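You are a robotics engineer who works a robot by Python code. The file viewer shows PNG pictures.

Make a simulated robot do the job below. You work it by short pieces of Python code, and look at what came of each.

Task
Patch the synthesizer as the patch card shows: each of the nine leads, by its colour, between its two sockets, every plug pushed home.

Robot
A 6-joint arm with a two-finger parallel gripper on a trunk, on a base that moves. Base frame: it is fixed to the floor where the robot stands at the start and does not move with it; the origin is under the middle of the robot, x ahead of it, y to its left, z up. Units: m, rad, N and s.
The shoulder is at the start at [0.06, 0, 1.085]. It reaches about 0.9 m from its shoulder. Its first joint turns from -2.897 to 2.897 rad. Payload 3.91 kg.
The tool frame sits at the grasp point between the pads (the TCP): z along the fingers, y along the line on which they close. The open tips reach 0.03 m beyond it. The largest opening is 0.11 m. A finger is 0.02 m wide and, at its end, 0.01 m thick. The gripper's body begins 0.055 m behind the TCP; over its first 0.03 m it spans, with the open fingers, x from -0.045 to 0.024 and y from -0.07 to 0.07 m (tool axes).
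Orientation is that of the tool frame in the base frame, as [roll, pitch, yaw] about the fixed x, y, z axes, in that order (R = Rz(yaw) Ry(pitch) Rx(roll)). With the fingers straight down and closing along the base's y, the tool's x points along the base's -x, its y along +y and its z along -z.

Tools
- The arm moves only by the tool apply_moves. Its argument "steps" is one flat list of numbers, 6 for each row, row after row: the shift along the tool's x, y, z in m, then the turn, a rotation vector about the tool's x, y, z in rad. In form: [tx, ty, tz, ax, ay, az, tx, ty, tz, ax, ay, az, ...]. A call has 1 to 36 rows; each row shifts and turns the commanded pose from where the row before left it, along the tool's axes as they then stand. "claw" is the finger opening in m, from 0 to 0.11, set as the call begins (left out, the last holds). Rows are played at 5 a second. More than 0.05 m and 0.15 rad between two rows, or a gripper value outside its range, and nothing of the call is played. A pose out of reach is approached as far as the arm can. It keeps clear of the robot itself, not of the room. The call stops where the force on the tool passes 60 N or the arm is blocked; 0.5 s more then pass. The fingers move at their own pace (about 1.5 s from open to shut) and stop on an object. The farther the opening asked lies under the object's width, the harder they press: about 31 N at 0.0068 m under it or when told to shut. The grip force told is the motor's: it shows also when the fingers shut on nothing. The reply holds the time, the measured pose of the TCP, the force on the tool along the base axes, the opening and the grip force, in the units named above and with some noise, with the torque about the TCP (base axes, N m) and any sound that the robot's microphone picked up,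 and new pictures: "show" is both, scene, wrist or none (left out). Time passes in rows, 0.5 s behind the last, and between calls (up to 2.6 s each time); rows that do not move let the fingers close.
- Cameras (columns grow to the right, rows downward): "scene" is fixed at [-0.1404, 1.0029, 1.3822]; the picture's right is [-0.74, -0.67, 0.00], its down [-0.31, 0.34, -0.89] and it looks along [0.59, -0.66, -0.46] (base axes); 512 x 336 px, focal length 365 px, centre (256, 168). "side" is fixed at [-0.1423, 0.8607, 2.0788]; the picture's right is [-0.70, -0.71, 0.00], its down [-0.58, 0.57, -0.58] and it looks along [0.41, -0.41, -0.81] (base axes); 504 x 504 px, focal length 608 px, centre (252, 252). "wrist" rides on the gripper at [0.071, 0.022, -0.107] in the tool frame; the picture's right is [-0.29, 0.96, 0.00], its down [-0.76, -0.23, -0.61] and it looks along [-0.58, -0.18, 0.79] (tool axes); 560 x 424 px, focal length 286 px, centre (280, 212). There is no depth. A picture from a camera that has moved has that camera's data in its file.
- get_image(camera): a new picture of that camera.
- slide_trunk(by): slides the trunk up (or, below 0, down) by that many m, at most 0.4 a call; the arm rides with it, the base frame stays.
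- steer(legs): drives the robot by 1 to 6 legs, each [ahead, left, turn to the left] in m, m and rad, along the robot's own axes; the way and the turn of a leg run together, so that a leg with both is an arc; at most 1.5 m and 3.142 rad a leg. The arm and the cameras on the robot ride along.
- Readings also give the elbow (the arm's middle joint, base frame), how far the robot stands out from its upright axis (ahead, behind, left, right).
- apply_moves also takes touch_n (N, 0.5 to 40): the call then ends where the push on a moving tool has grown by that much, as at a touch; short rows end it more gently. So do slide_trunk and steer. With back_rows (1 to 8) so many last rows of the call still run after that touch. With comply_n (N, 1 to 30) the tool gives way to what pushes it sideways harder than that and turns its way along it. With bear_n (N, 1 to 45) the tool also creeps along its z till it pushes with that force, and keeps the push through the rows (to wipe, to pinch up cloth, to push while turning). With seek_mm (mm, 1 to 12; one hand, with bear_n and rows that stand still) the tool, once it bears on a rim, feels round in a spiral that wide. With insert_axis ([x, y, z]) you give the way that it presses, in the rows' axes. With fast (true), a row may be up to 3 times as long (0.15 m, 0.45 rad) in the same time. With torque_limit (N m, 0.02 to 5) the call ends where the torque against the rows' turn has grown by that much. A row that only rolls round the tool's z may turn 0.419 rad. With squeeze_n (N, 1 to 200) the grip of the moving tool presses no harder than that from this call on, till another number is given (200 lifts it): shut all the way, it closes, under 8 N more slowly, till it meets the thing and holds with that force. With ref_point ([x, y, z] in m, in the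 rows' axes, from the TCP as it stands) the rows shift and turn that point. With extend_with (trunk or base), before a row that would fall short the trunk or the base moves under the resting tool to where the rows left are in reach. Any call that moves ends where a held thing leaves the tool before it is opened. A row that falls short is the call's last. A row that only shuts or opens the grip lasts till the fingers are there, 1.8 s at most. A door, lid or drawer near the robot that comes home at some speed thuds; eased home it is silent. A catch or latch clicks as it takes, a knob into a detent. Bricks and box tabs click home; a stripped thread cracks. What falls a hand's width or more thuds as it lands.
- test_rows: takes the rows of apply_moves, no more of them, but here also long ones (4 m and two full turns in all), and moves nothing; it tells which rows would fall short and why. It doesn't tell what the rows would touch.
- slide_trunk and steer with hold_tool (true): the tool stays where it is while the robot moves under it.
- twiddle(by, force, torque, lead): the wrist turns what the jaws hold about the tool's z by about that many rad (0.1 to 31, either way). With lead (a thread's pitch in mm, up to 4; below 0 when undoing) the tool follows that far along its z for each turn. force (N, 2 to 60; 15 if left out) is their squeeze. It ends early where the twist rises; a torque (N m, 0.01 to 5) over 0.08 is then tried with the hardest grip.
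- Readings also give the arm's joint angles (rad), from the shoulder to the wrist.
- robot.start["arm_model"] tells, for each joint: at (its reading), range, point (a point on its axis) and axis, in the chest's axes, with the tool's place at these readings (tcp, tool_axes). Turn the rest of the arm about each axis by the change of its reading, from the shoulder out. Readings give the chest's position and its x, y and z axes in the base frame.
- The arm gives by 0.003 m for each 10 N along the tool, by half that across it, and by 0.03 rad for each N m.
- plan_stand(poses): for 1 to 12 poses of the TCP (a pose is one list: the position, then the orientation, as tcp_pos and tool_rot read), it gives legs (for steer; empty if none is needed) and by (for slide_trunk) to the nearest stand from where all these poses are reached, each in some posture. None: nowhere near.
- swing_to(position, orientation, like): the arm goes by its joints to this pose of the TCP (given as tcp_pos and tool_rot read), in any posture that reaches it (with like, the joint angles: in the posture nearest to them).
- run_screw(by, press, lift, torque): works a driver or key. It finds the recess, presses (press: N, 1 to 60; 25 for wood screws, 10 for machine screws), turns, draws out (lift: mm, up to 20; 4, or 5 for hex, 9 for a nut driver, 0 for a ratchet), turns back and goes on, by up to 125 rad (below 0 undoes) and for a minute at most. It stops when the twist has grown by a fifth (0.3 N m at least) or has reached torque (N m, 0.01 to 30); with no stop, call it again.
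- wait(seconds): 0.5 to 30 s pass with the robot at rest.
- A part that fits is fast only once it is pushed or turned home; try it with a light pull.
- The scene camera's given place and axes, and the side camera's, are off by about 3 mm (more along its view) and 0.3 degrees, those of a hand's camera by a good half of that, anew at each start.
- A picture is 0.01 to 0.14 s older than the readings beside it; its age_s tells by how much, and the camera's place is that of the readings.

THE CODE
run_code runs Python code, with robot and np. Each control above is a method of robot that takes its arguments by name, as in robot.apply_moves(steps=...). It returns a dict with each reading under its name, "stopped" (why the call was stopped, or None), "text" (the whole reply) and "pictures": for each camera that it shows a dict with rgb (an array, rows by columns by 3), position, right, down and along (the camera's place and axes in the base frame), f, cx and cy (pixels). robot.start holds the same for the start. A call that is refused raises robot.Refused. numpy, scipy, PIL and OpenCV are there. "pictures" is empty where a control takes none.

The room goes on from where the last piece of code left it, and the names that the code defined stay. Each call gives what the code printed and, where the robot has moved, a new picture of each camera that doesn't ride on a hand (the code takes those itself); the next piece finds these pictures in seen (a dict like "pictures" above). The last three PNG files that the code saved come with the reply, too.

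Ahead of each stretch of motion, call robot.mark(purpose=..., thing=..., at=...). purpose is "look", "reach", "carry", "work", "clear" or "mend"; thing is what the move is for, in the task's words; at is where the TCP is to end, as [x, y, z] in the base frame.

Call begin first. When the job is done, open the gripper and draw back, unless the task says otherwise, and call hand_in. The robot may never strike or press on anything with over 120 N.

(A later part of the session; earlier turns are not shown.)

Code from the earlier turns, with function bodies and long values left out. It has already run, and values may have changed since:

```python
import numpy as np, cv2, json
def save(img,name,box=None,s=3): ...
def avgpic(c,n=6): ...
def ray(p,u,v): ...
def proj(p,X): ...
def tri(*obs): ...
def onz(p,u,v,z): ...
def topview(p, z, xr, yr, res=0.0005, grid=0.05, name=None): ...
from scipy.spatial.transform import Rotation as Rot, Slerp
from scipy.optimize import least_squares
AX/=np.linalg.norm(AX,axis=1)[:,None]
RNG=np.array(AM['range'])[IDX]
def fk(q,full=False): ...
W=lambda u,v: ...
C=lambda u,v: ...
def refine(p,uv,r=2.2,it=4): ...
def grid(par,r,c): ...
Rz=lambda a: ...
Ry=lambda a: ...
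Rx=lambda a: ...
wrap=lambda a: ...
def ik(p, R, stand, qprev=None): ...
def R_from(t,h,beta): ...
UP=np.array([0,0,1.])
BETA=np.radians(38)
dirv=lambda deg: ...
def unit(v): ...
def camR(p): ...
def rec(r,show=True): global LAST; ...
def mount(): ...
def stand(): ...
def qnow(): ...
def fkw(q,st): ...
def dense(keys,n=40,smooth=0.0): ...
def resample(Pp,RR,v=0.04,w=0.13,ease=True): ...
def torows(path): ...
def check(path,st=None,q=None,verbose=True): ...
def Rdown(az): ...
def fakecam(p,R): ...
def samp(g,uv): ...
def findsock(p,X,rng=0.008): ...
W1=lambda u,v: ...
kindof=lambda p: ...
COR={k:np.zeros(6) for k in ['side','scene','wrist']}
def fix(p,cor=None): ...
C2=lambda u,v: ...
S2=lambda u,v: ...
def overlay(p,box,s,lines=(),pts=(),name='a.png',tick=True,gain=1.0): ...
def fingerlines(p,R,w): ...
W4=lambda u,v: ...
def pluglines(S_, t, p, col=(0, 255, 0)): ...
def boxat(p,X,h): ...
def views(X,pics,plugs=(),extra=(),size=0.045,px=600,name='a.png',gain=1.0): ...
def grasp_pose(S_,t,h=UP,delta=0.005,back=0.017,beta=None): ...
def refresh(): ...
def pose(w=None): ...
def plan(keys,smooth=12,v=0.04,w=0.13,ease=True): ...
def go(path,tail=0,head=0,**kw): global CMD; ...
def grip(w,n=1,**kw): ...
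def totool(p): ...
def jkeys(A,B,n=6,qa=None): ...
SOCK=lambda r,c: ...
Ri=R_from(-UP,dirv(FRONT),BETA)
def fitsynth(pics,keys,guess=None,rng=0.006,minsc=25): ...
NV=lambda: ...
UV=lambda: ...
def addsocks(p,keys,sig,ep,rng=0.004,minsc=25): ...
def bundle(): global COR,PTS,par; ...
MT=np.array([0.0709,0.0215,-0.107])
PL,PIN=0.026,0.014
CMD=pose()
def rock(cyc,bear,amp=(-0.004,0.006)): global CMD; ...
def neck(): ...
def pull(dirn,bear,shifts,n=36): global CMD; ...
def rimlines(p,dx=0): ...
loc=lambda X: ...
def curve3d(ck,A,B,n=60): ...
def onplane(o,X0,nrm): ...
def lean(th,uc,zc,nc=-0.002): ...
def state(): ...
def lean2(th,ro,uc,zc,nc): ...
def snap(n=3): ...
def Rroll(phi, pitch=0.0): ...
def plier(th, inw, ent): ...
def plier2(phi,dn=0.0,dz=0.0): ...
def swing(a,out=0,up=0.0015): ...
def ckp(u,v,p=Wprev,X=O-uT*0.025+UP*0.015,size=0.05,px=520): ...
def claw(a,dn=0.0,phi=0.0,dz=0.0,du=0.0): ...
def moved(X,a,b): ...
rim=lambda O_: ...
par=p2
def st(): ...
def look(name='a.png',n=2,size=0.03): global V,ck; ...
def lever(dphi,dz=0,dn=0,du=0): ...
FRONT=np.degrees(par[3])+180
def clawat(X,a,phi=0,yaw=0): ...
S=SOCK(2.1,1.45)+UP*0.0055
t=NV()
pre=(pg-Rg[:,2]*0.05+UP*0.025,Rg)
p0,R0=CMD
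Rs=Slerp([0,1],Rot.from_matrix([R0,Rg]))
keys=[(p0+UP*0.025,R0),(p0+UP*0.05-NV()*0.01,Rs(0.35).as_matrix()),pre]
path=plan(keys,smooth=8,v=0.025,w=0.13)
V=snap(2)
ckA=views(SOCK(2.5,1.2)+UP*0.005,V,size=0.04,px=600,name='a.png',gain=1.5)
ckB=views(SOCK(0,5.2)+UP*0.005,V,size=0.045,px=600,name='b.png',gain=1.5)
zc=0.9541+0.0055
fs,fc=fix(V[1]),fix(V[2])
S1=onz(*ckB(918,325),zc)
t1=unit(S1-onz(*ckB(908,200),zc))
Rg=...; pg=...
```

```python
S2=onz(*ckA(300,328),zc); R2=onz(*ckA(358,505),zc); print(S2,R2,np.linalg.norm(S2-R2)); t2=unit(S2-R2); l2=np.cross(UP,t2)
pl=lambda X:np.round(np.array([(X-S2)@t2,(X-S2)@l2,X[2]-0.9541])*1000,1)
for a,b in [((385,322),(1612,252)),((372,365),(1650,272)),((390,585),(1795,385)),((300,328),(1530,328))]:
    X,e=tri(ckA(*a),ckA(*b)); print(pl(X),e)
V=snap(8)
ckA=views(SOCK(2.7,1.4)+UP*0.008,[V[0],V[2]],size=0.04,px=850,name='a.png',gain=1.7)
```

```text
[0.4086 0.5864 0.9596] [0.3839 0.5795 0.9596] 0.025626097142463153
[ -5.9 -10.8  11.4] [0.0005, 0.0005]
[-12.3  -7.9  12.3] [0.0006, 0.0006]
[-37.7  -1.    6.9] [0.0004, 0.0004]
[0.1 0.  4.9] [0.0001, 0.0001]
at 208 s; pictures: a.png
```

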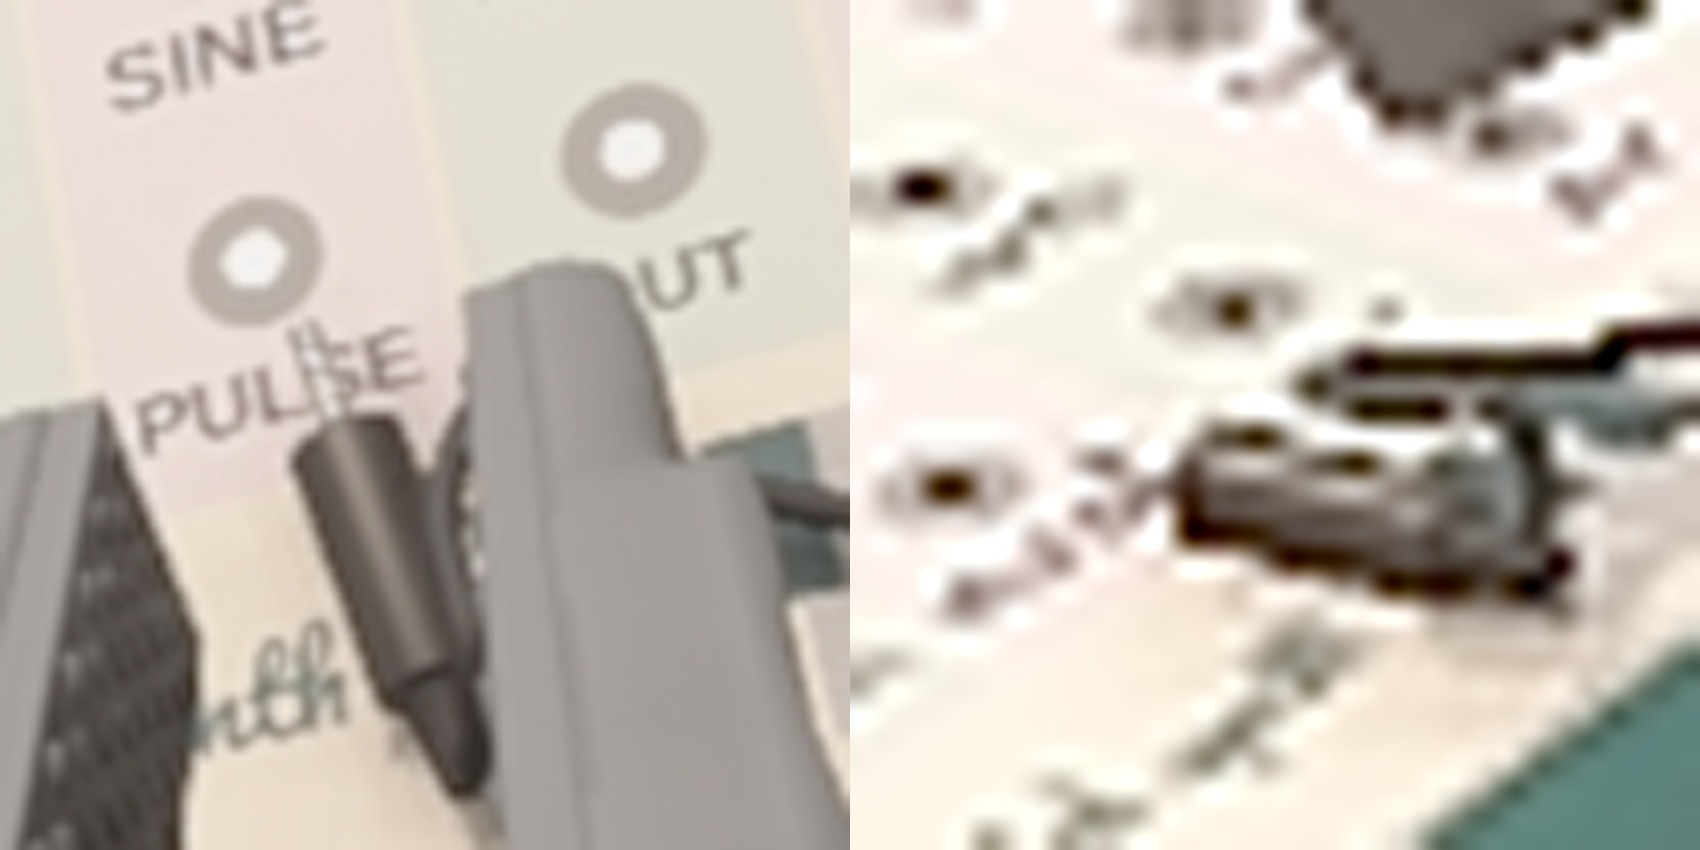

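```python
c=ckA(780,500)
ex=[]
for z,col in [(2,(255,0,0)),(8,(0,200,0)),(14,(0,0,255)),(20,(255,0,255))]:
    X=onz(*c,0.9541+z/1000); print(z,pl(X)); ex.append(([X-UP*0.0005,X+UP*0.0005,X+l2*0.001],col))
pg,Rg=grasp_pose(S2,t2,delta=0.0048)
ex+=fingerlines(pg,Rg,0.036)
ckA=views(SOCK(2.7,1.4)+UP*0.008,[V[0],V[2]],plugs=[(S2,t2)],extra=ex,size=0.04,px=850,name='a.png',gain=1.7)
```

```text
2 [-20.3 -35.1   2. ]
8 [-22.7 -34.7   8. ]
14 [-25.  -34.3  14. ]
20 [-27.4 -33.8  20. ]
at 208 s; pictures: a.png
```

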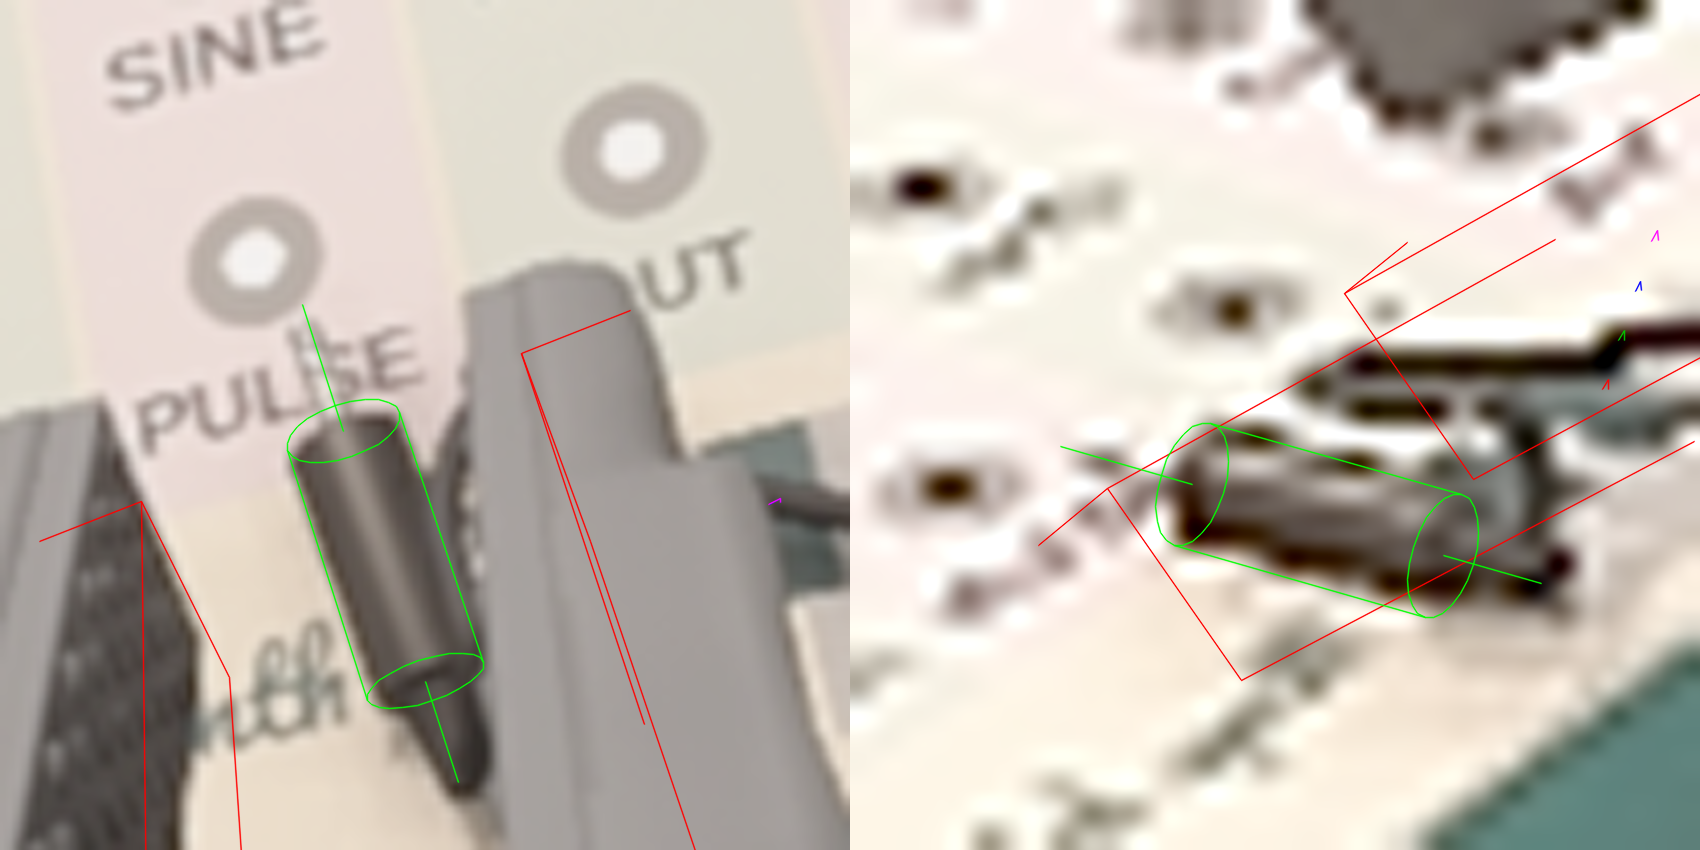

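```python
S2=S2-t2*0.0008
pg,Rg=grasp_pose(S2,t2,delta=0.0048)
keys=[(pg-t2*0.034+UP*0.022,Rg),(pg-t2*0.021+UP*0.004,Rg),(pg-t2*0.013+UP*0.0012,Rg),(pg+UP*0.0005,Rg)]
path=plan(keys,smooth=1.5,v=0.012,w=0.1)
robot.mark(purpose='reach',thing='black lead, first plug',at=[float(x) for x in pg])
r=go(path,tail=1,claw=0.036)
V=snap(3)
p_,R_=pose(); print('corner',pl(p_+R_@np.array([-0.01,0,0.03])))
ckA=views(S2-t2*0.012,[V[0],V[2]],plugs=[(S2,t2)],extra=fingerlines(p_,R_,0.036),size=0.035,px=800,name='a.png',gain=1.7)
```

```text
rows 8 ok True qend [-0.88  0.16  1.64 -0.78  0.69 -2.08] min|q6| 0.69 maxstep [0.02 0.03 0.05 0.02 0.05 0.02]
t 209.5 tcp [0.3764, 0.5795, 0.9832] F [-0.8, -0.3, -0.3] M [0.02, 0.0, 0.02] w 0.0358 ff 0.0 q [-0.88, 0.161, 0.0, 1.637, -0.789, 0.695, -2.079] stop None
  >> ["joints allow a turn about the tool's z of: [5.061, -0.873]"]
  err mm [0.7 1.4 1.6] rot [-0.    -0.003 -0.   ]
corner [-15.8   1.2   2.8]
at 210 s; pictures: scene, side, a.png
```

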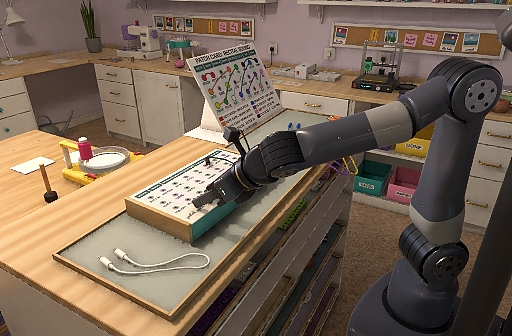

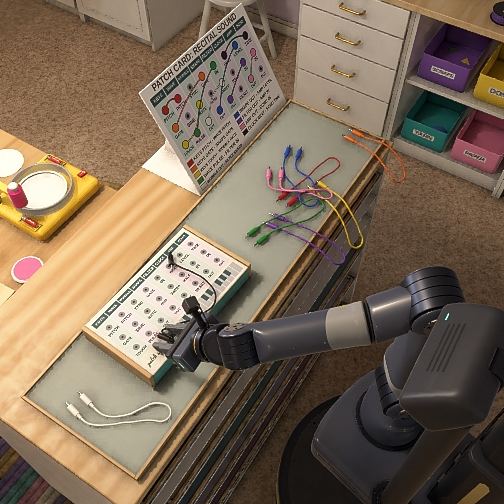

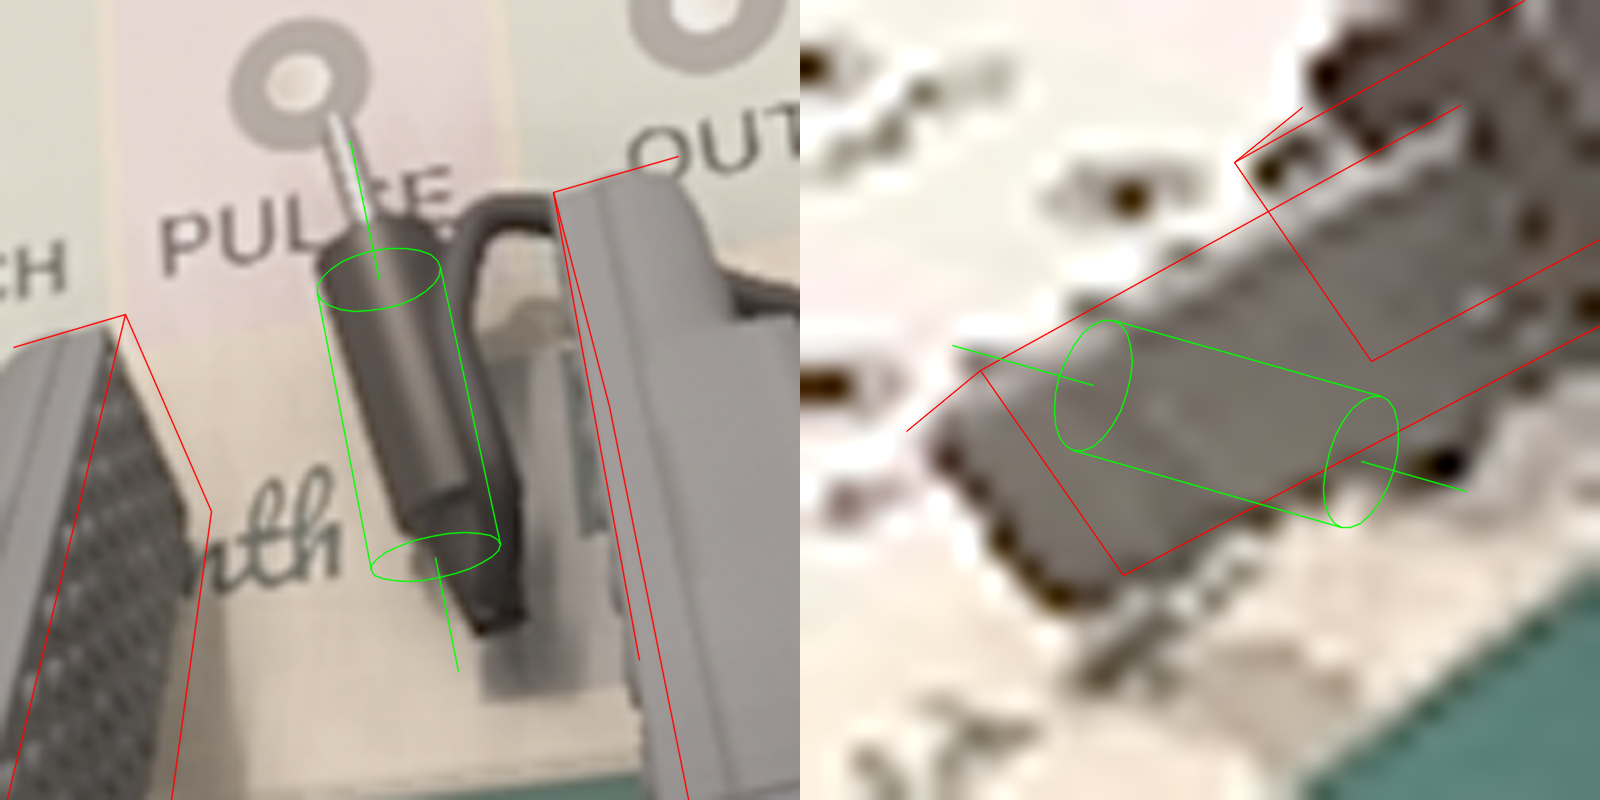

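```python
Sn=onz(*ckA(368,238),zc); Rn=onz(*ckA(457,515),zc); print(pl(Sn),pl(Rn))
p0,R0=CMD
r=go([CMD,(p0-UP*0.0018+t2*0.002,R0)],tail=0)
r=grip(0.0,2)
V=snap(3)
p_,R_=pose(); print('corner',pl(p_+R_@np.array([-0.01,0,0.03])))
ckA=views(S2-t2*0.012,[V[0],V[2]],size=0.035,px=800,name='a.png',gain=1.7)
```

```text
[4.2 0.2 5.5] [-22.9  -2.5   5.5]
rows 1 ok True qend [-0.87  0.16  1.64 -0.78  0.69 -2.08] min|q6| 0.69 maxstep [0.01 0.   0.   0.   0.01 0.  ]
t 210.1 tcp [0.3772, 0.5774, 0.9808] F [0.5, 0.8, 0.0] M [0.02, 0.0, -0.01] w 0.0358 ff 0.1 q [-0.876, 0.166, 0.0, 1.639, -0.792, 0.686, -2.073] stop None
  >> ["joints allow a turn about the tool's z of: [5.061, -0.873]"]
  err mm [0.5 1.4 0.5] rot [-0.001 -0.004 -0.001]
t 211.3 tcp [0.3775, 0.5776, 0.9808] F [0.7, 0.4, 2.5] M [0.03, -0.09, -0.02] w 0.0104 ff 31.2 q [-0.876, 0.168, 0.0, 1.639, -0.796, 0.686, -2.07] stop None
  >> ['mean force: [0.15, 0.1, 1.41]', "joints allow a turn about the tool's z of: [5.061, -0.873]"]
corner [-13.    0.5   1.6]
at 211 s; pictures: scene, side, a.png
```

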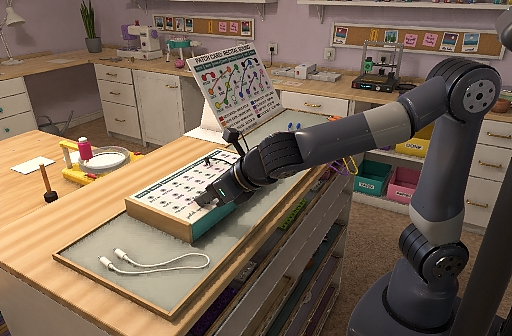

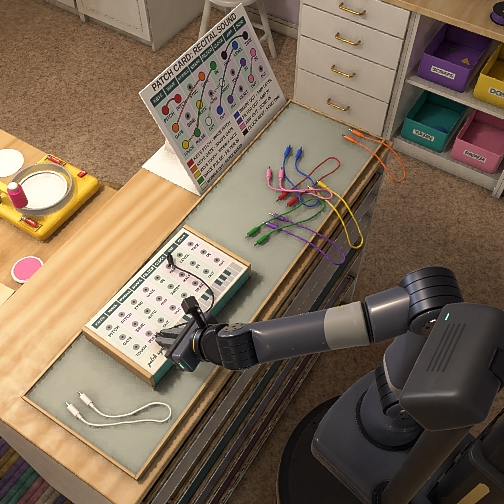

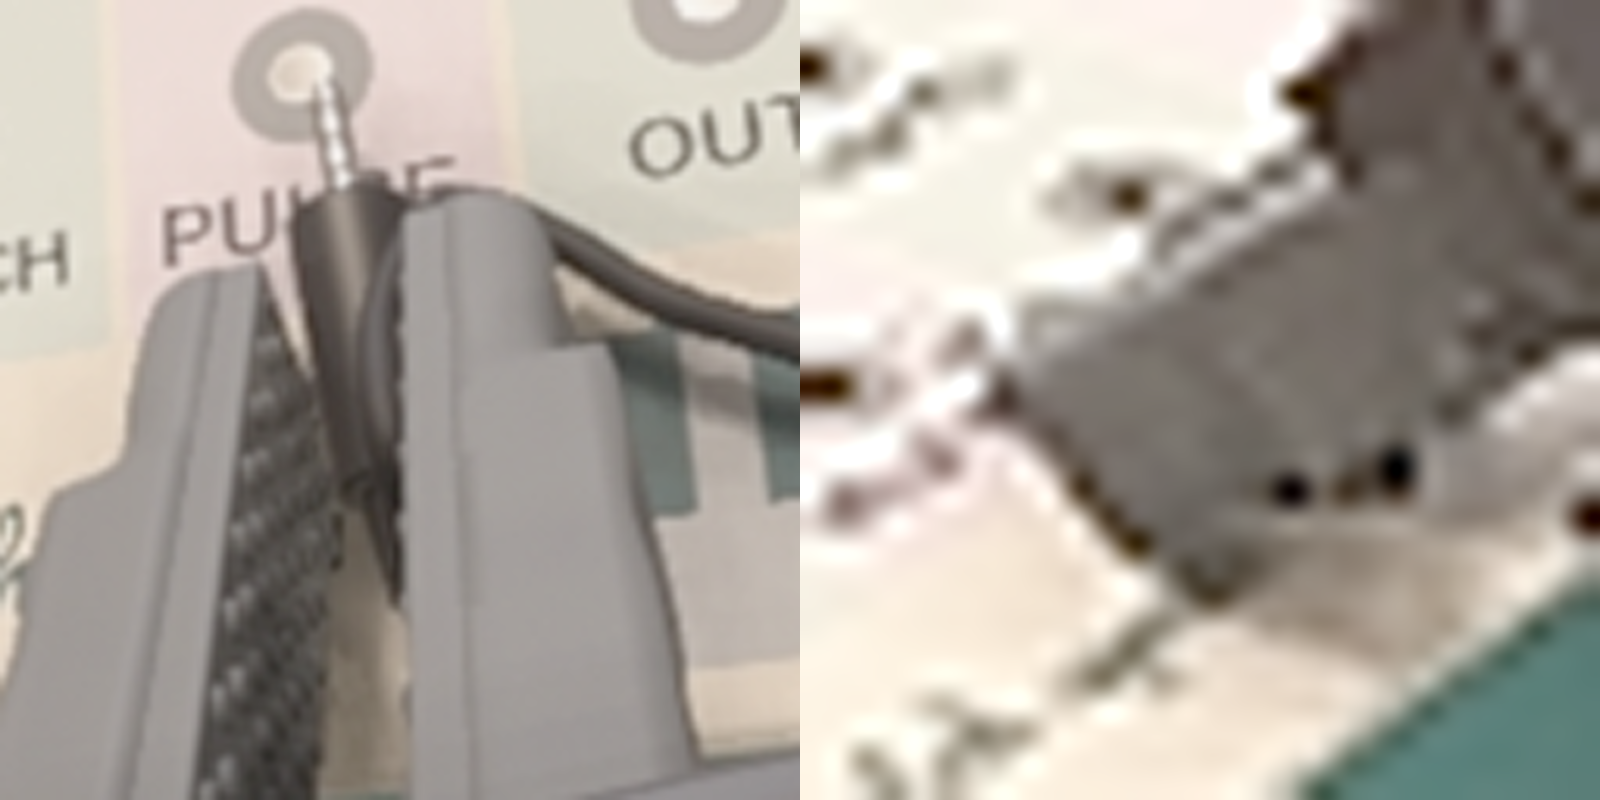

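```python
r=grip(0.0145,1)
p0,R0=CMD
r=go([CMD,(p0-UP*0.0018+t2*0.002,R0)],tail=2)
p_,R_=pose(); print('corner',pl(p_+R_@np.array([-0.01,0,0.03])))
r=grip(0.0,2)
V=snap(3)
p_,R_=pose(); print('corner',pl(p_+R_@np.array([-0.01,0,0.03])))
ckA=views(S2-t2*0.012,[V[0],V[2]],size=0.035,px=800,name='a.png',gain=1.7)
```

```text
t 212.1 tcp [0.3772, 0.5773, 0.9808] F [-0.7, -1.2, 1.0] M [0.03, -0.02, -0.01] w 0.0147 ff 0.0 q [-0.876, 0.166, 0.0, 1.641, -0.798, 0.686, -2.07] stop None
  >> ['mean force: [0.36, -0.36, 2.06]', "joints allow a turn about the tool's z of: [5.061, -0.873]"]
rows 1 ok True qend [-0.87  0.17  1.64 -0.79  0.68 -2.08] min|q6| 0.68 maxstep [0.01 0.   0.   0.01 0.01 0.01]
t 212.8 tcp [0.3791, 0.5783, 0.981] F [-1.1, -0.4, 5.9] M [0.05, -0.07, 0.01] w 0.0148 ff 0.1 q [-0.873, 0.169, 0.0, 1.641, -0.799, 0.679, -2.068] stop None
  >> ['mean force: [-1.48, -0.61, 5.97]', "joints allow a turn about the tool's z of: [5.061, -0.873]"]
  err mm [-0.   0.1  2.5] rot [ 0.001 -0.008 -0.002]
corner [-12.8   0.1   0.3]
t 213.6 tcp [0.3792, 0.5784, 0.9809] F [-0.9, 0.4, 5.7] M [0.01, -0.05, 0.02] w 0.0103 ff 30.6 q [-0.873, 0.168, 0.0, 1.642, -0.806, 0.675, -2.061] stop None
  >> ['mean force: [-1.15, 0.23, 5.74]', "joints allow a turn about the tool's z of: [5.061, -0.873]"]
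corner [-13.1  -0.5   0.4]
at 214 s; pictures: scene, side, a.png
```

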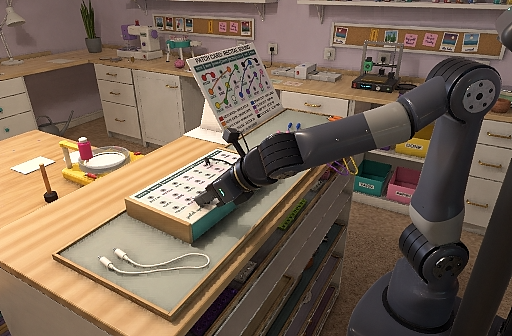

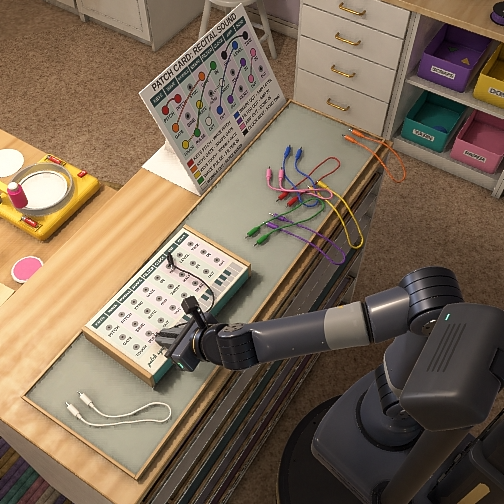

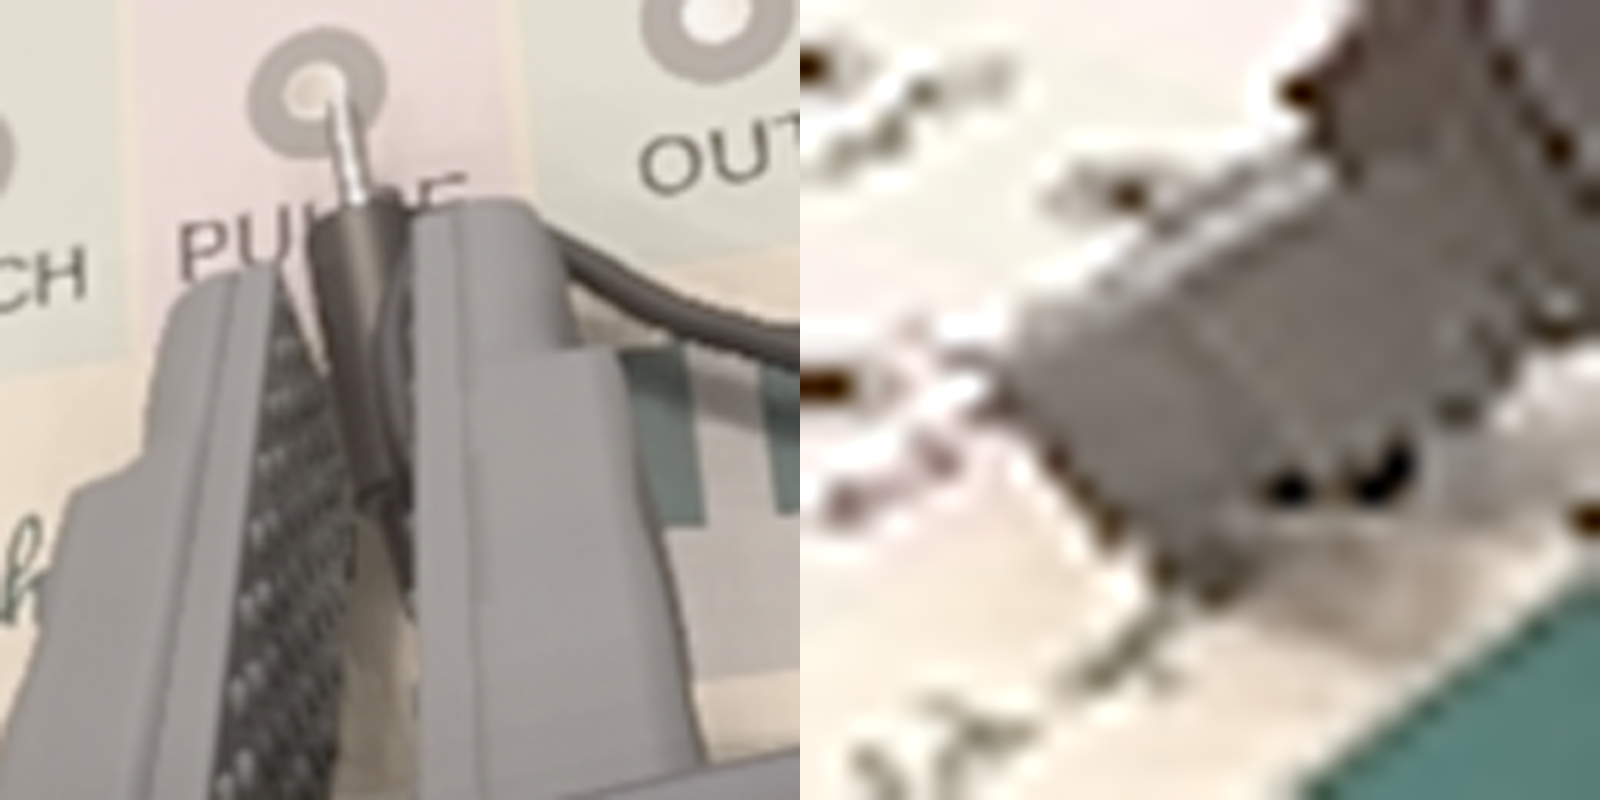

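```python
ZP=0.9549
def inhand(tipc,rearc,zaxis):
    global TIP,AX
    p_,R_=pose()
    a=onz(*tipc,zaxis); b=onz(*rearc,zaxis)
    TIP=R_.T@(a-p_); AX=R_.T@unit(a-b); print('TIP',np.round(TIP*1000,1),'AX',np.round(AX,3),'beta %.1f'%np.degrees(np.arctan2(AX[0],AX[2])),'len',np.linalg.norm(a-b).round(4))
inhand(ckA(335,88),ckA(398,510),ZP+0.0052)
def inspose(X,h=0.0,az=None,tip=None,ax=None):
    tip=TIP if tip is None else tip; ax=AX if ax is None else ax
    az=FRONT if az is None else az
    b=np.arctan2(ax[0],ax[2]); R=R_from(-UP,dirv(az),b)
    a=R@unit(ax); R=Rot.from_rotvec(np.cross(a,-UP)).as_matrix()@R
    return (X+UP*h-R@tip,R)
AX=np.array([np.sin(BETA),0,np.cos(BETA)])
B=inspose(SOCK(0,7),0.03)
print(np.round(ik(*B,stand()),2), qnow())
A=(CMD[0]+UP*0.05,CMD[1])
M=(np.array([0.25,0.56,1.20]),B[1])
print(np.round(ik(*M,stand()),2))
```

```text
TIP [14.3 -1.  52.6] AX [0.606 0.041 0.794] beta 37.3 len 0.0413
[[-0.23  0.29  1.23 -0.06  0.97  0.09]
 [-0.23  0.29  1.23  3.09 -0.97 -3.05]] [-0.873  0.168  1.642 -0.806  0.675 -2.061]
[[-1.13  0.08  0.95 -0.54  1.68  0.79]
 [-1.13  0.08  0.95  2.6  -1.68 -2.35]]
at 214 s; pictures: none, as the robot has not moved
```

```python
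def rollkeys(A,B,n=6,via=None,qa=None):
    Rs=jkeys(A,B,n,qa); fs=np.linspace(0,1,n+1)
    if via is None: ps=[A[0]+(B[0]-A[0])*f for f in fs]
    else: ps=[(1-f)**2*A[0]+2*f*(1-f)*np.array(via)+f*f*B[0] for f in fs]
    return list(zip(ps,Rs))
M=(np.array([0.27,0.55,1.19]),B[1])
A=(CMD[0]+UP*0.045-NV()*0.005,CMD[1])
keys=rollkeys(A,M,6,via=[0.35,0.57,1.15])
path=plan(keys,smooth=10,v=0.035,w=0.14)
robot.mark(purpose='carry',thing='black lead, first plug',at=[float(x) for x in inspose(SOCK(0,7),-0.014)[0]])
r=go(path,tail=1)
V=snap(2)
save(V[0]['rgb'],'w.png',None,2)
save(V[2]['rgb'],'c.png',(110,60,330,250),5)
save(V[1]['rgb'],'s.png',(70,210,270,400),5)
```

```text
rows 26 ok True qend [-1.05  0.07  0.99 -0.5   1.62  0.75] min|q6| 0.68 maxstep [0.01 0.03 0.07 0.06 0.08 0.13]
t 219.2 tcp [0.2684, 0.5507, 1.1893] F [-0.6, 0.5, -0.3] M [0.02, -0.04, -0.01] w 0.0103 ff 30.8 q [-1.061, 0.068, 0.0, 0.995, -0.506, 1.618, 0.756] stop None
  >> ["joints allow a turn about the tool's z of: [2.094, -3.665]"]
  err mm [-0.3  1.5 -1.4] rot [-0.001 -0.002  0.006]
at 220 s; pictures: scene, side, w.png, c.png, s.png
```

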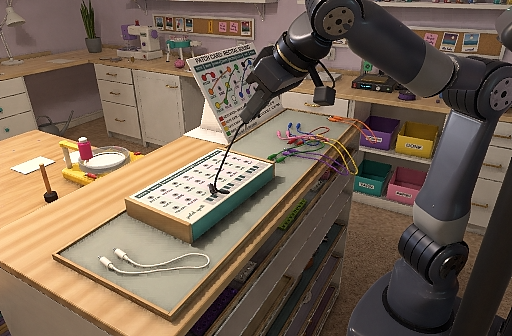

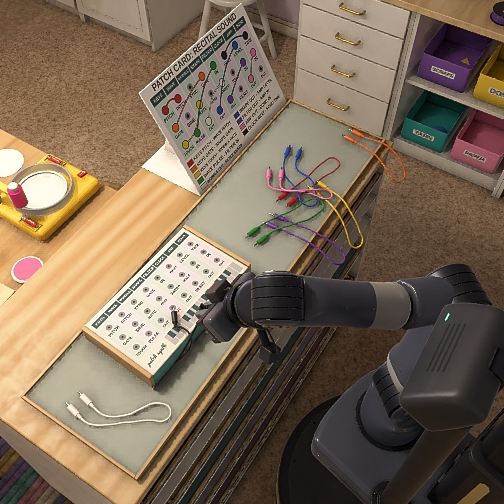

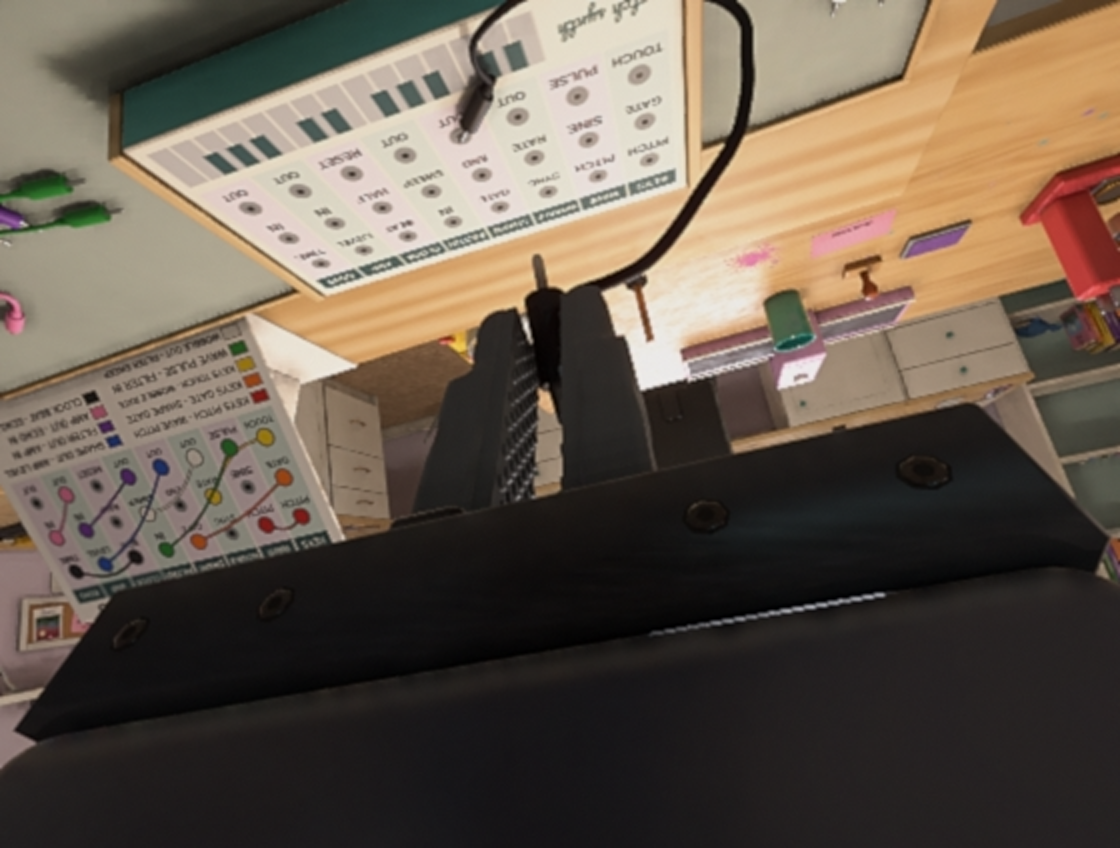

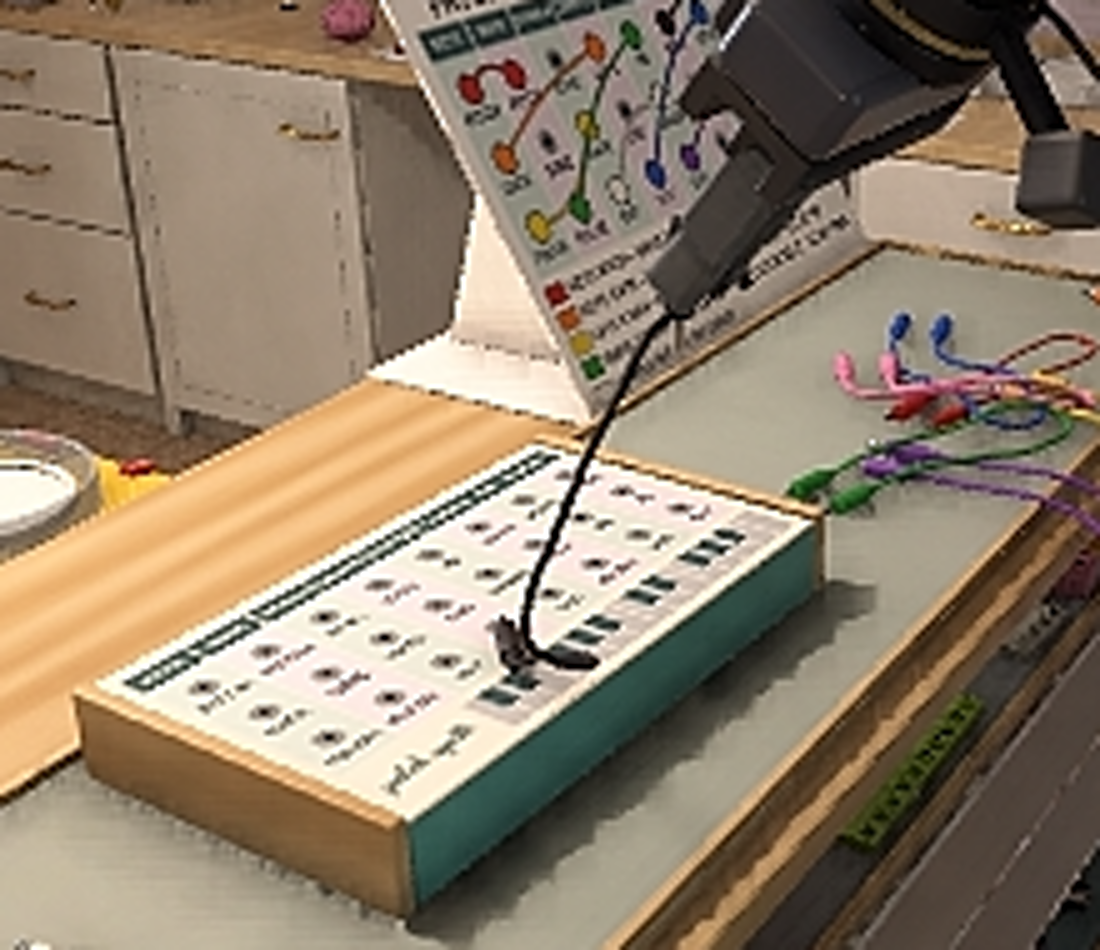

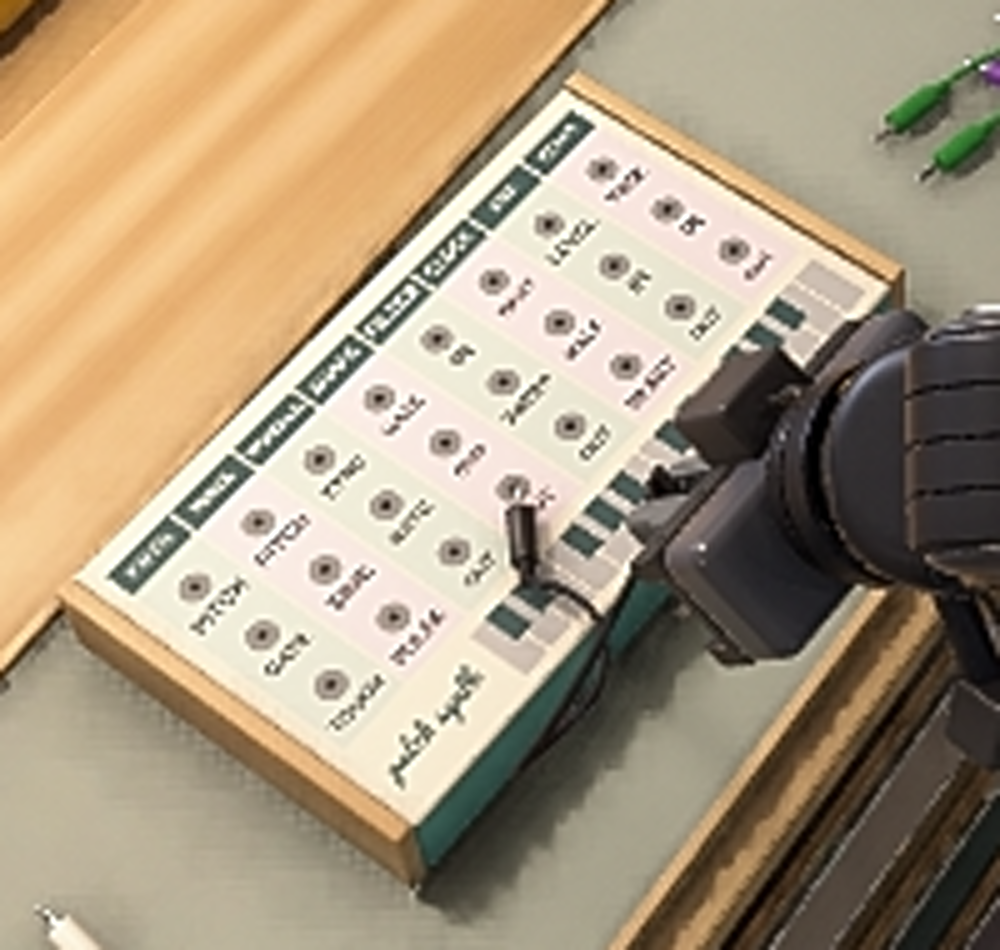

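```python
par[2]=0.9545
B=inspose(SOCK(0,7),0.010)
B1=(B[0]+UP*0.02,B[1])
keys=rollkeys(CMD,B1,6,via=[0.33,0.39,1.09])[1:]+[B]
path=plan(keys,smooth=6,v=0.032,w=0.14)
r=go(path,tail=2)
V=snap(3)
save(V[0]['rgb'],'w.png',None,2)
ck=views(SOCK(0,7)+UP*0.012,V,size=0.035,px=600,name='a.png',gain=1.2,plugs=[(pose()[0]+pose()[1]@(TIP-AX*PIN),pose()[1]@AX)])
```

```text
rows 13 ok True qend [-0.23  0.29  1.28 -0.06  0.91  0.1 ] min|q6| 0.91 maxstep [0.1  0.07 0.09 0.06 0.07 0.09]
t 222.6 tcp [0.5205, 0.3841, 1.0164] F [0.0, 0.9, 0.3] M [0.0, -0.01, -0.01] w 0.0103 ff 30.7 q [-0.239, 0.283, 0.0, 1.29, -0.063, 0.901, 0.099] stop None
  >> ['mean force: [0.05, 0.47, -0.67]', "joints allow a turn about the tool's z of: [2.793, -2.967]"]
  err mm [-0.6  0.3  1.4] rot [-0.002 -0.006  0.006]
at 223 s; pictures: scene, side, w.png, a.png
```

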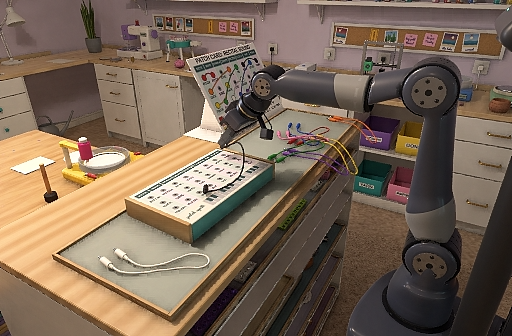

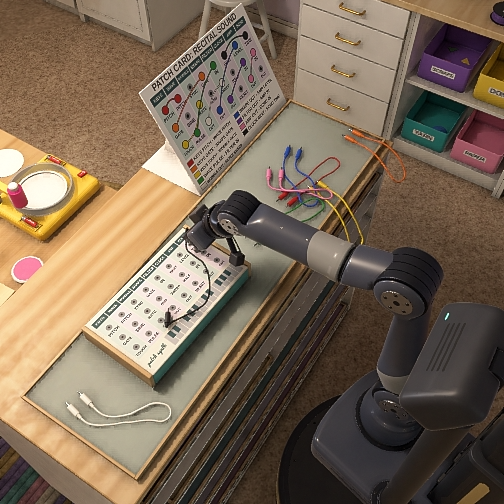

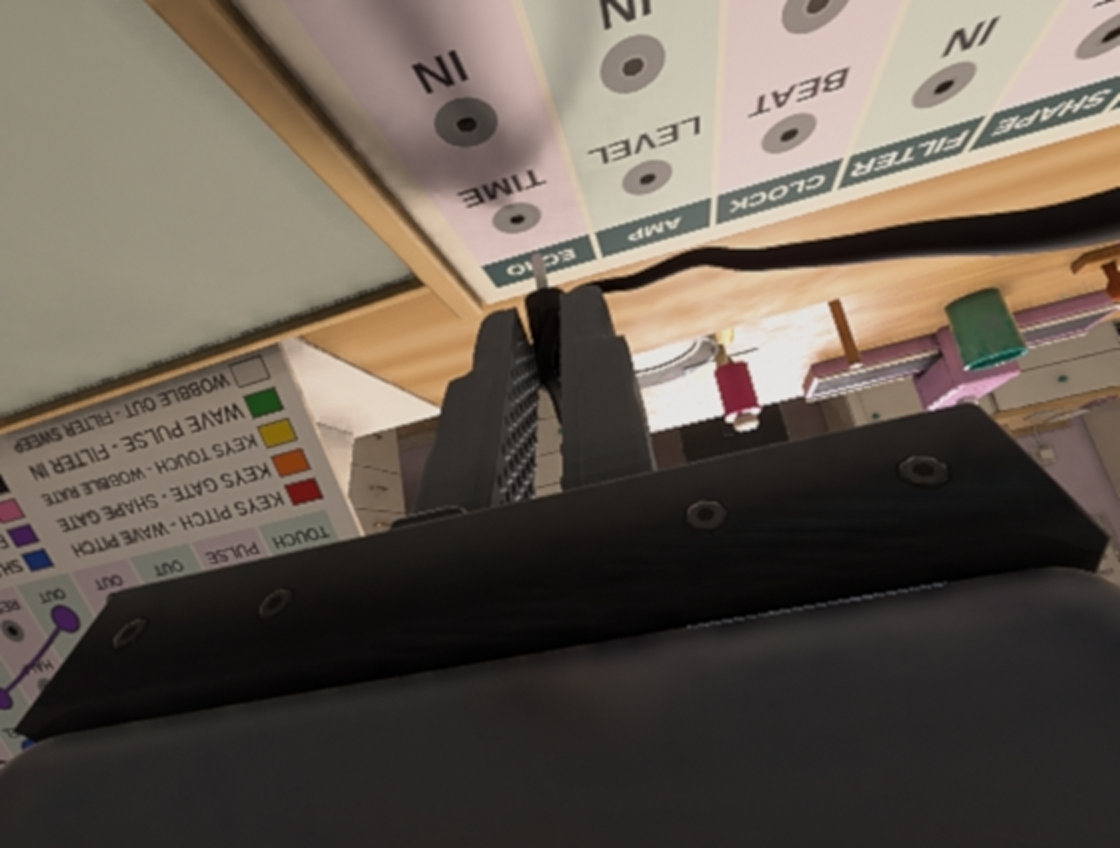

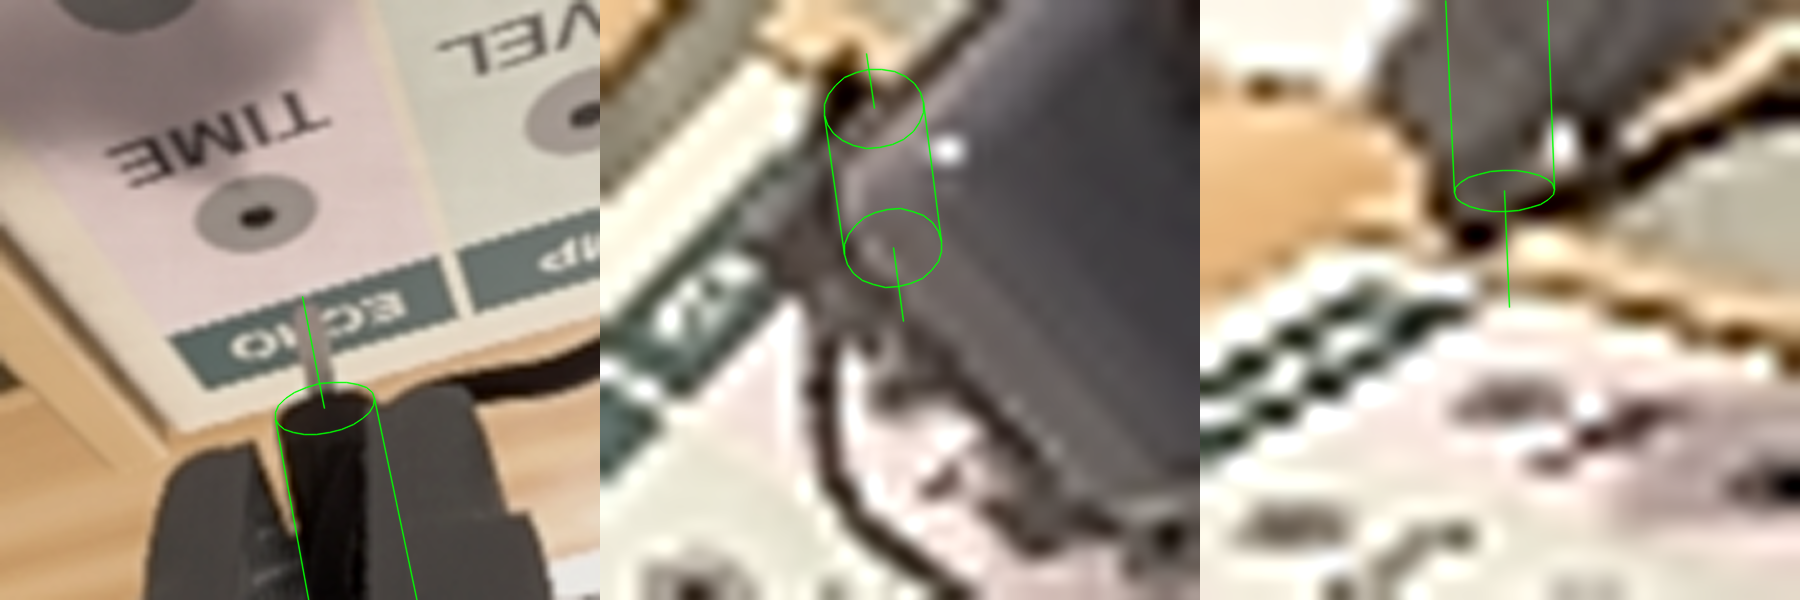

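```python
def wfit(w,keys,g=None,rng=0.006,free=(0,1,2,3),show=None):
    g=list(g or par); f=fix(w); Ob=[]
    for k in keys:
        uv0=proj(f,grid(g,*k))
        if not(18<uv0[0]<542 and 14<uv0[1]<410): continue
        uv,s=findsock(f,grid(g,*k),rng); Ob.append((k,uv,s))
    def gg(x):
        h=list(g)
        for i,j in enumerate(free): h[j]=x[i]
        return h
    res=lambda x:np.concatenate([proj(f,grid(gg(x),*k))-uv for k,uv,s in Ob])
    f_=least_squares(res,[g[j] for j in free],loss='soft_l1',f_scale=0.3,x_scale=0.001)
    print([(k,int(s),np.round(e,1).tolist()) for (k,uv,s),e in zip(Ob,f_.fun.reshape(-1,2))]); h=gg(f_.x); print(np.round(h,4))
    return h
hp=wfit(V[0],[(0,7),(0,6),(0,5),(0,4),(1,7),(1,6)])
p_,R_=pose(); tipw=p_+R_@TIP
d=grid(hp,0,7)-tipw; print('hole-tip n,u,z',np.round([d@NV()*1e3,d@UV()*1e3,d[2]*1e3],2))
print(COR, MT)
```

```text
[((0, 7), 54, [-0.1, -0.1]), ((0, 6), 52, [-0.0, -0.1]), ((0, 5), 57, [-0.0, 0.0]), ((0, 4), 54, [0.0, -0.0]), ((1, 7), 49, [-0.0, 0.1]), ((1, 6), 54, [0.1, 0.1])]
[0.4821 0.5058 0.9546 0.1625 0.038  0.038 ]
hole-tip n,u,z [ -0.55  -3.33 -11.36]
{'side': array([-0.0028, -0.0017,  0.0045, -0.0035,  0.0007,  0.0002]), 'scene': array([-0.0015, -0.0009, -0.0012,  0.0025, -0.0033, -0.0026]), 'wrist': array([ 0.0012, -0.0002,  0.0027, -0.0007,  0.0036,  0.0032])} [ 0.0709  0.0215 -0.107 ]
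at 223 s; pictures: none, as the robot has not moved
```

```python
def aim(k,keys,w=None,show=True,gain=1.3):
    global hp,ck,V
    w=w or V[0]
    hp=wfit(w,keys,g=hp,rng=0.004)
    p_,R_=pose(w); tipw=p_+R_@TIP; d=grid(hp,*k)-tipw
    print('hole-tip n,u,z',np.round([d@NV()*1e3,d@UV()*1e3,d[2]*1e3],2),'axis',np.round([(R_@AX)@NV(),(R_@AX)@UV()],3))
    if show:
        H=grid(hp,*k)
        ck=views(H+UP*0.008,[w,V[2]],size=0.025,px=700,name='a.png',gain=gain,plugs=[(tipw-R_@AX*PIN,R_@AX)],extra=[([H,H+UP*0.003],(255,0,0))])
    return d
p0,R0=CMD
robot.mark(purpose='work',thing='black lead, first plug into ECHO TIME',at=[float(x) for x in p0+d-UP*0.014])
r=go(plan([(p0+d*[1,1,0.5],R0),(p0+d+UP*0.0015,R0)],smooth=1,v=0.004),tail=2)
V=snap(3)
d=aim((0,7),[(0,6),(0,5),(0,4),(1,7),(1,6)])
```

```text
rows 4 ok True qend [-0.23  0.29  1.32 -0.06  0.88  0.09] min|q6| 0.88 maxstep [0.   0.   0.01 0.   0.01 0.  ]
t 223.9 tcp [0.5197, 0.3796, 1.0055] F [-0.4, -0.4, 0.4] M [0.01, -0.03, 0.01] w 0.0103 ff 31.3 q [-0.229, 0.283, 0.0, 1.321, -0.056, 0.871, 0.089] stop None
  >> ['mean force: [-0.48, 0.03, -0.3]', "joints allow a turn about the tool's z of: [2.793, -2.967]"]
  err mm [-1.2  1.1  0.7] rot [-0.002 -0.006  0.005]
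[((0, 6), 54, [-0.0, -0.1]), ((0, 5), 61, [-0.0, -0.1]), ((0, 4), 58, [-0.0, 0.1]), ((1, 7), 54, [-0.1, 0.2]), ((1, 6), 57, [0.1, -0.0])]
[0.482  0.5075 0.9542 0.1624 0.038  0.038 ]
hole-tip n,u,z [ 0.54  0.86 -1.23] axis [ 0.006 -0.003]
at 224 s; pictures: scene, side, a.png
```

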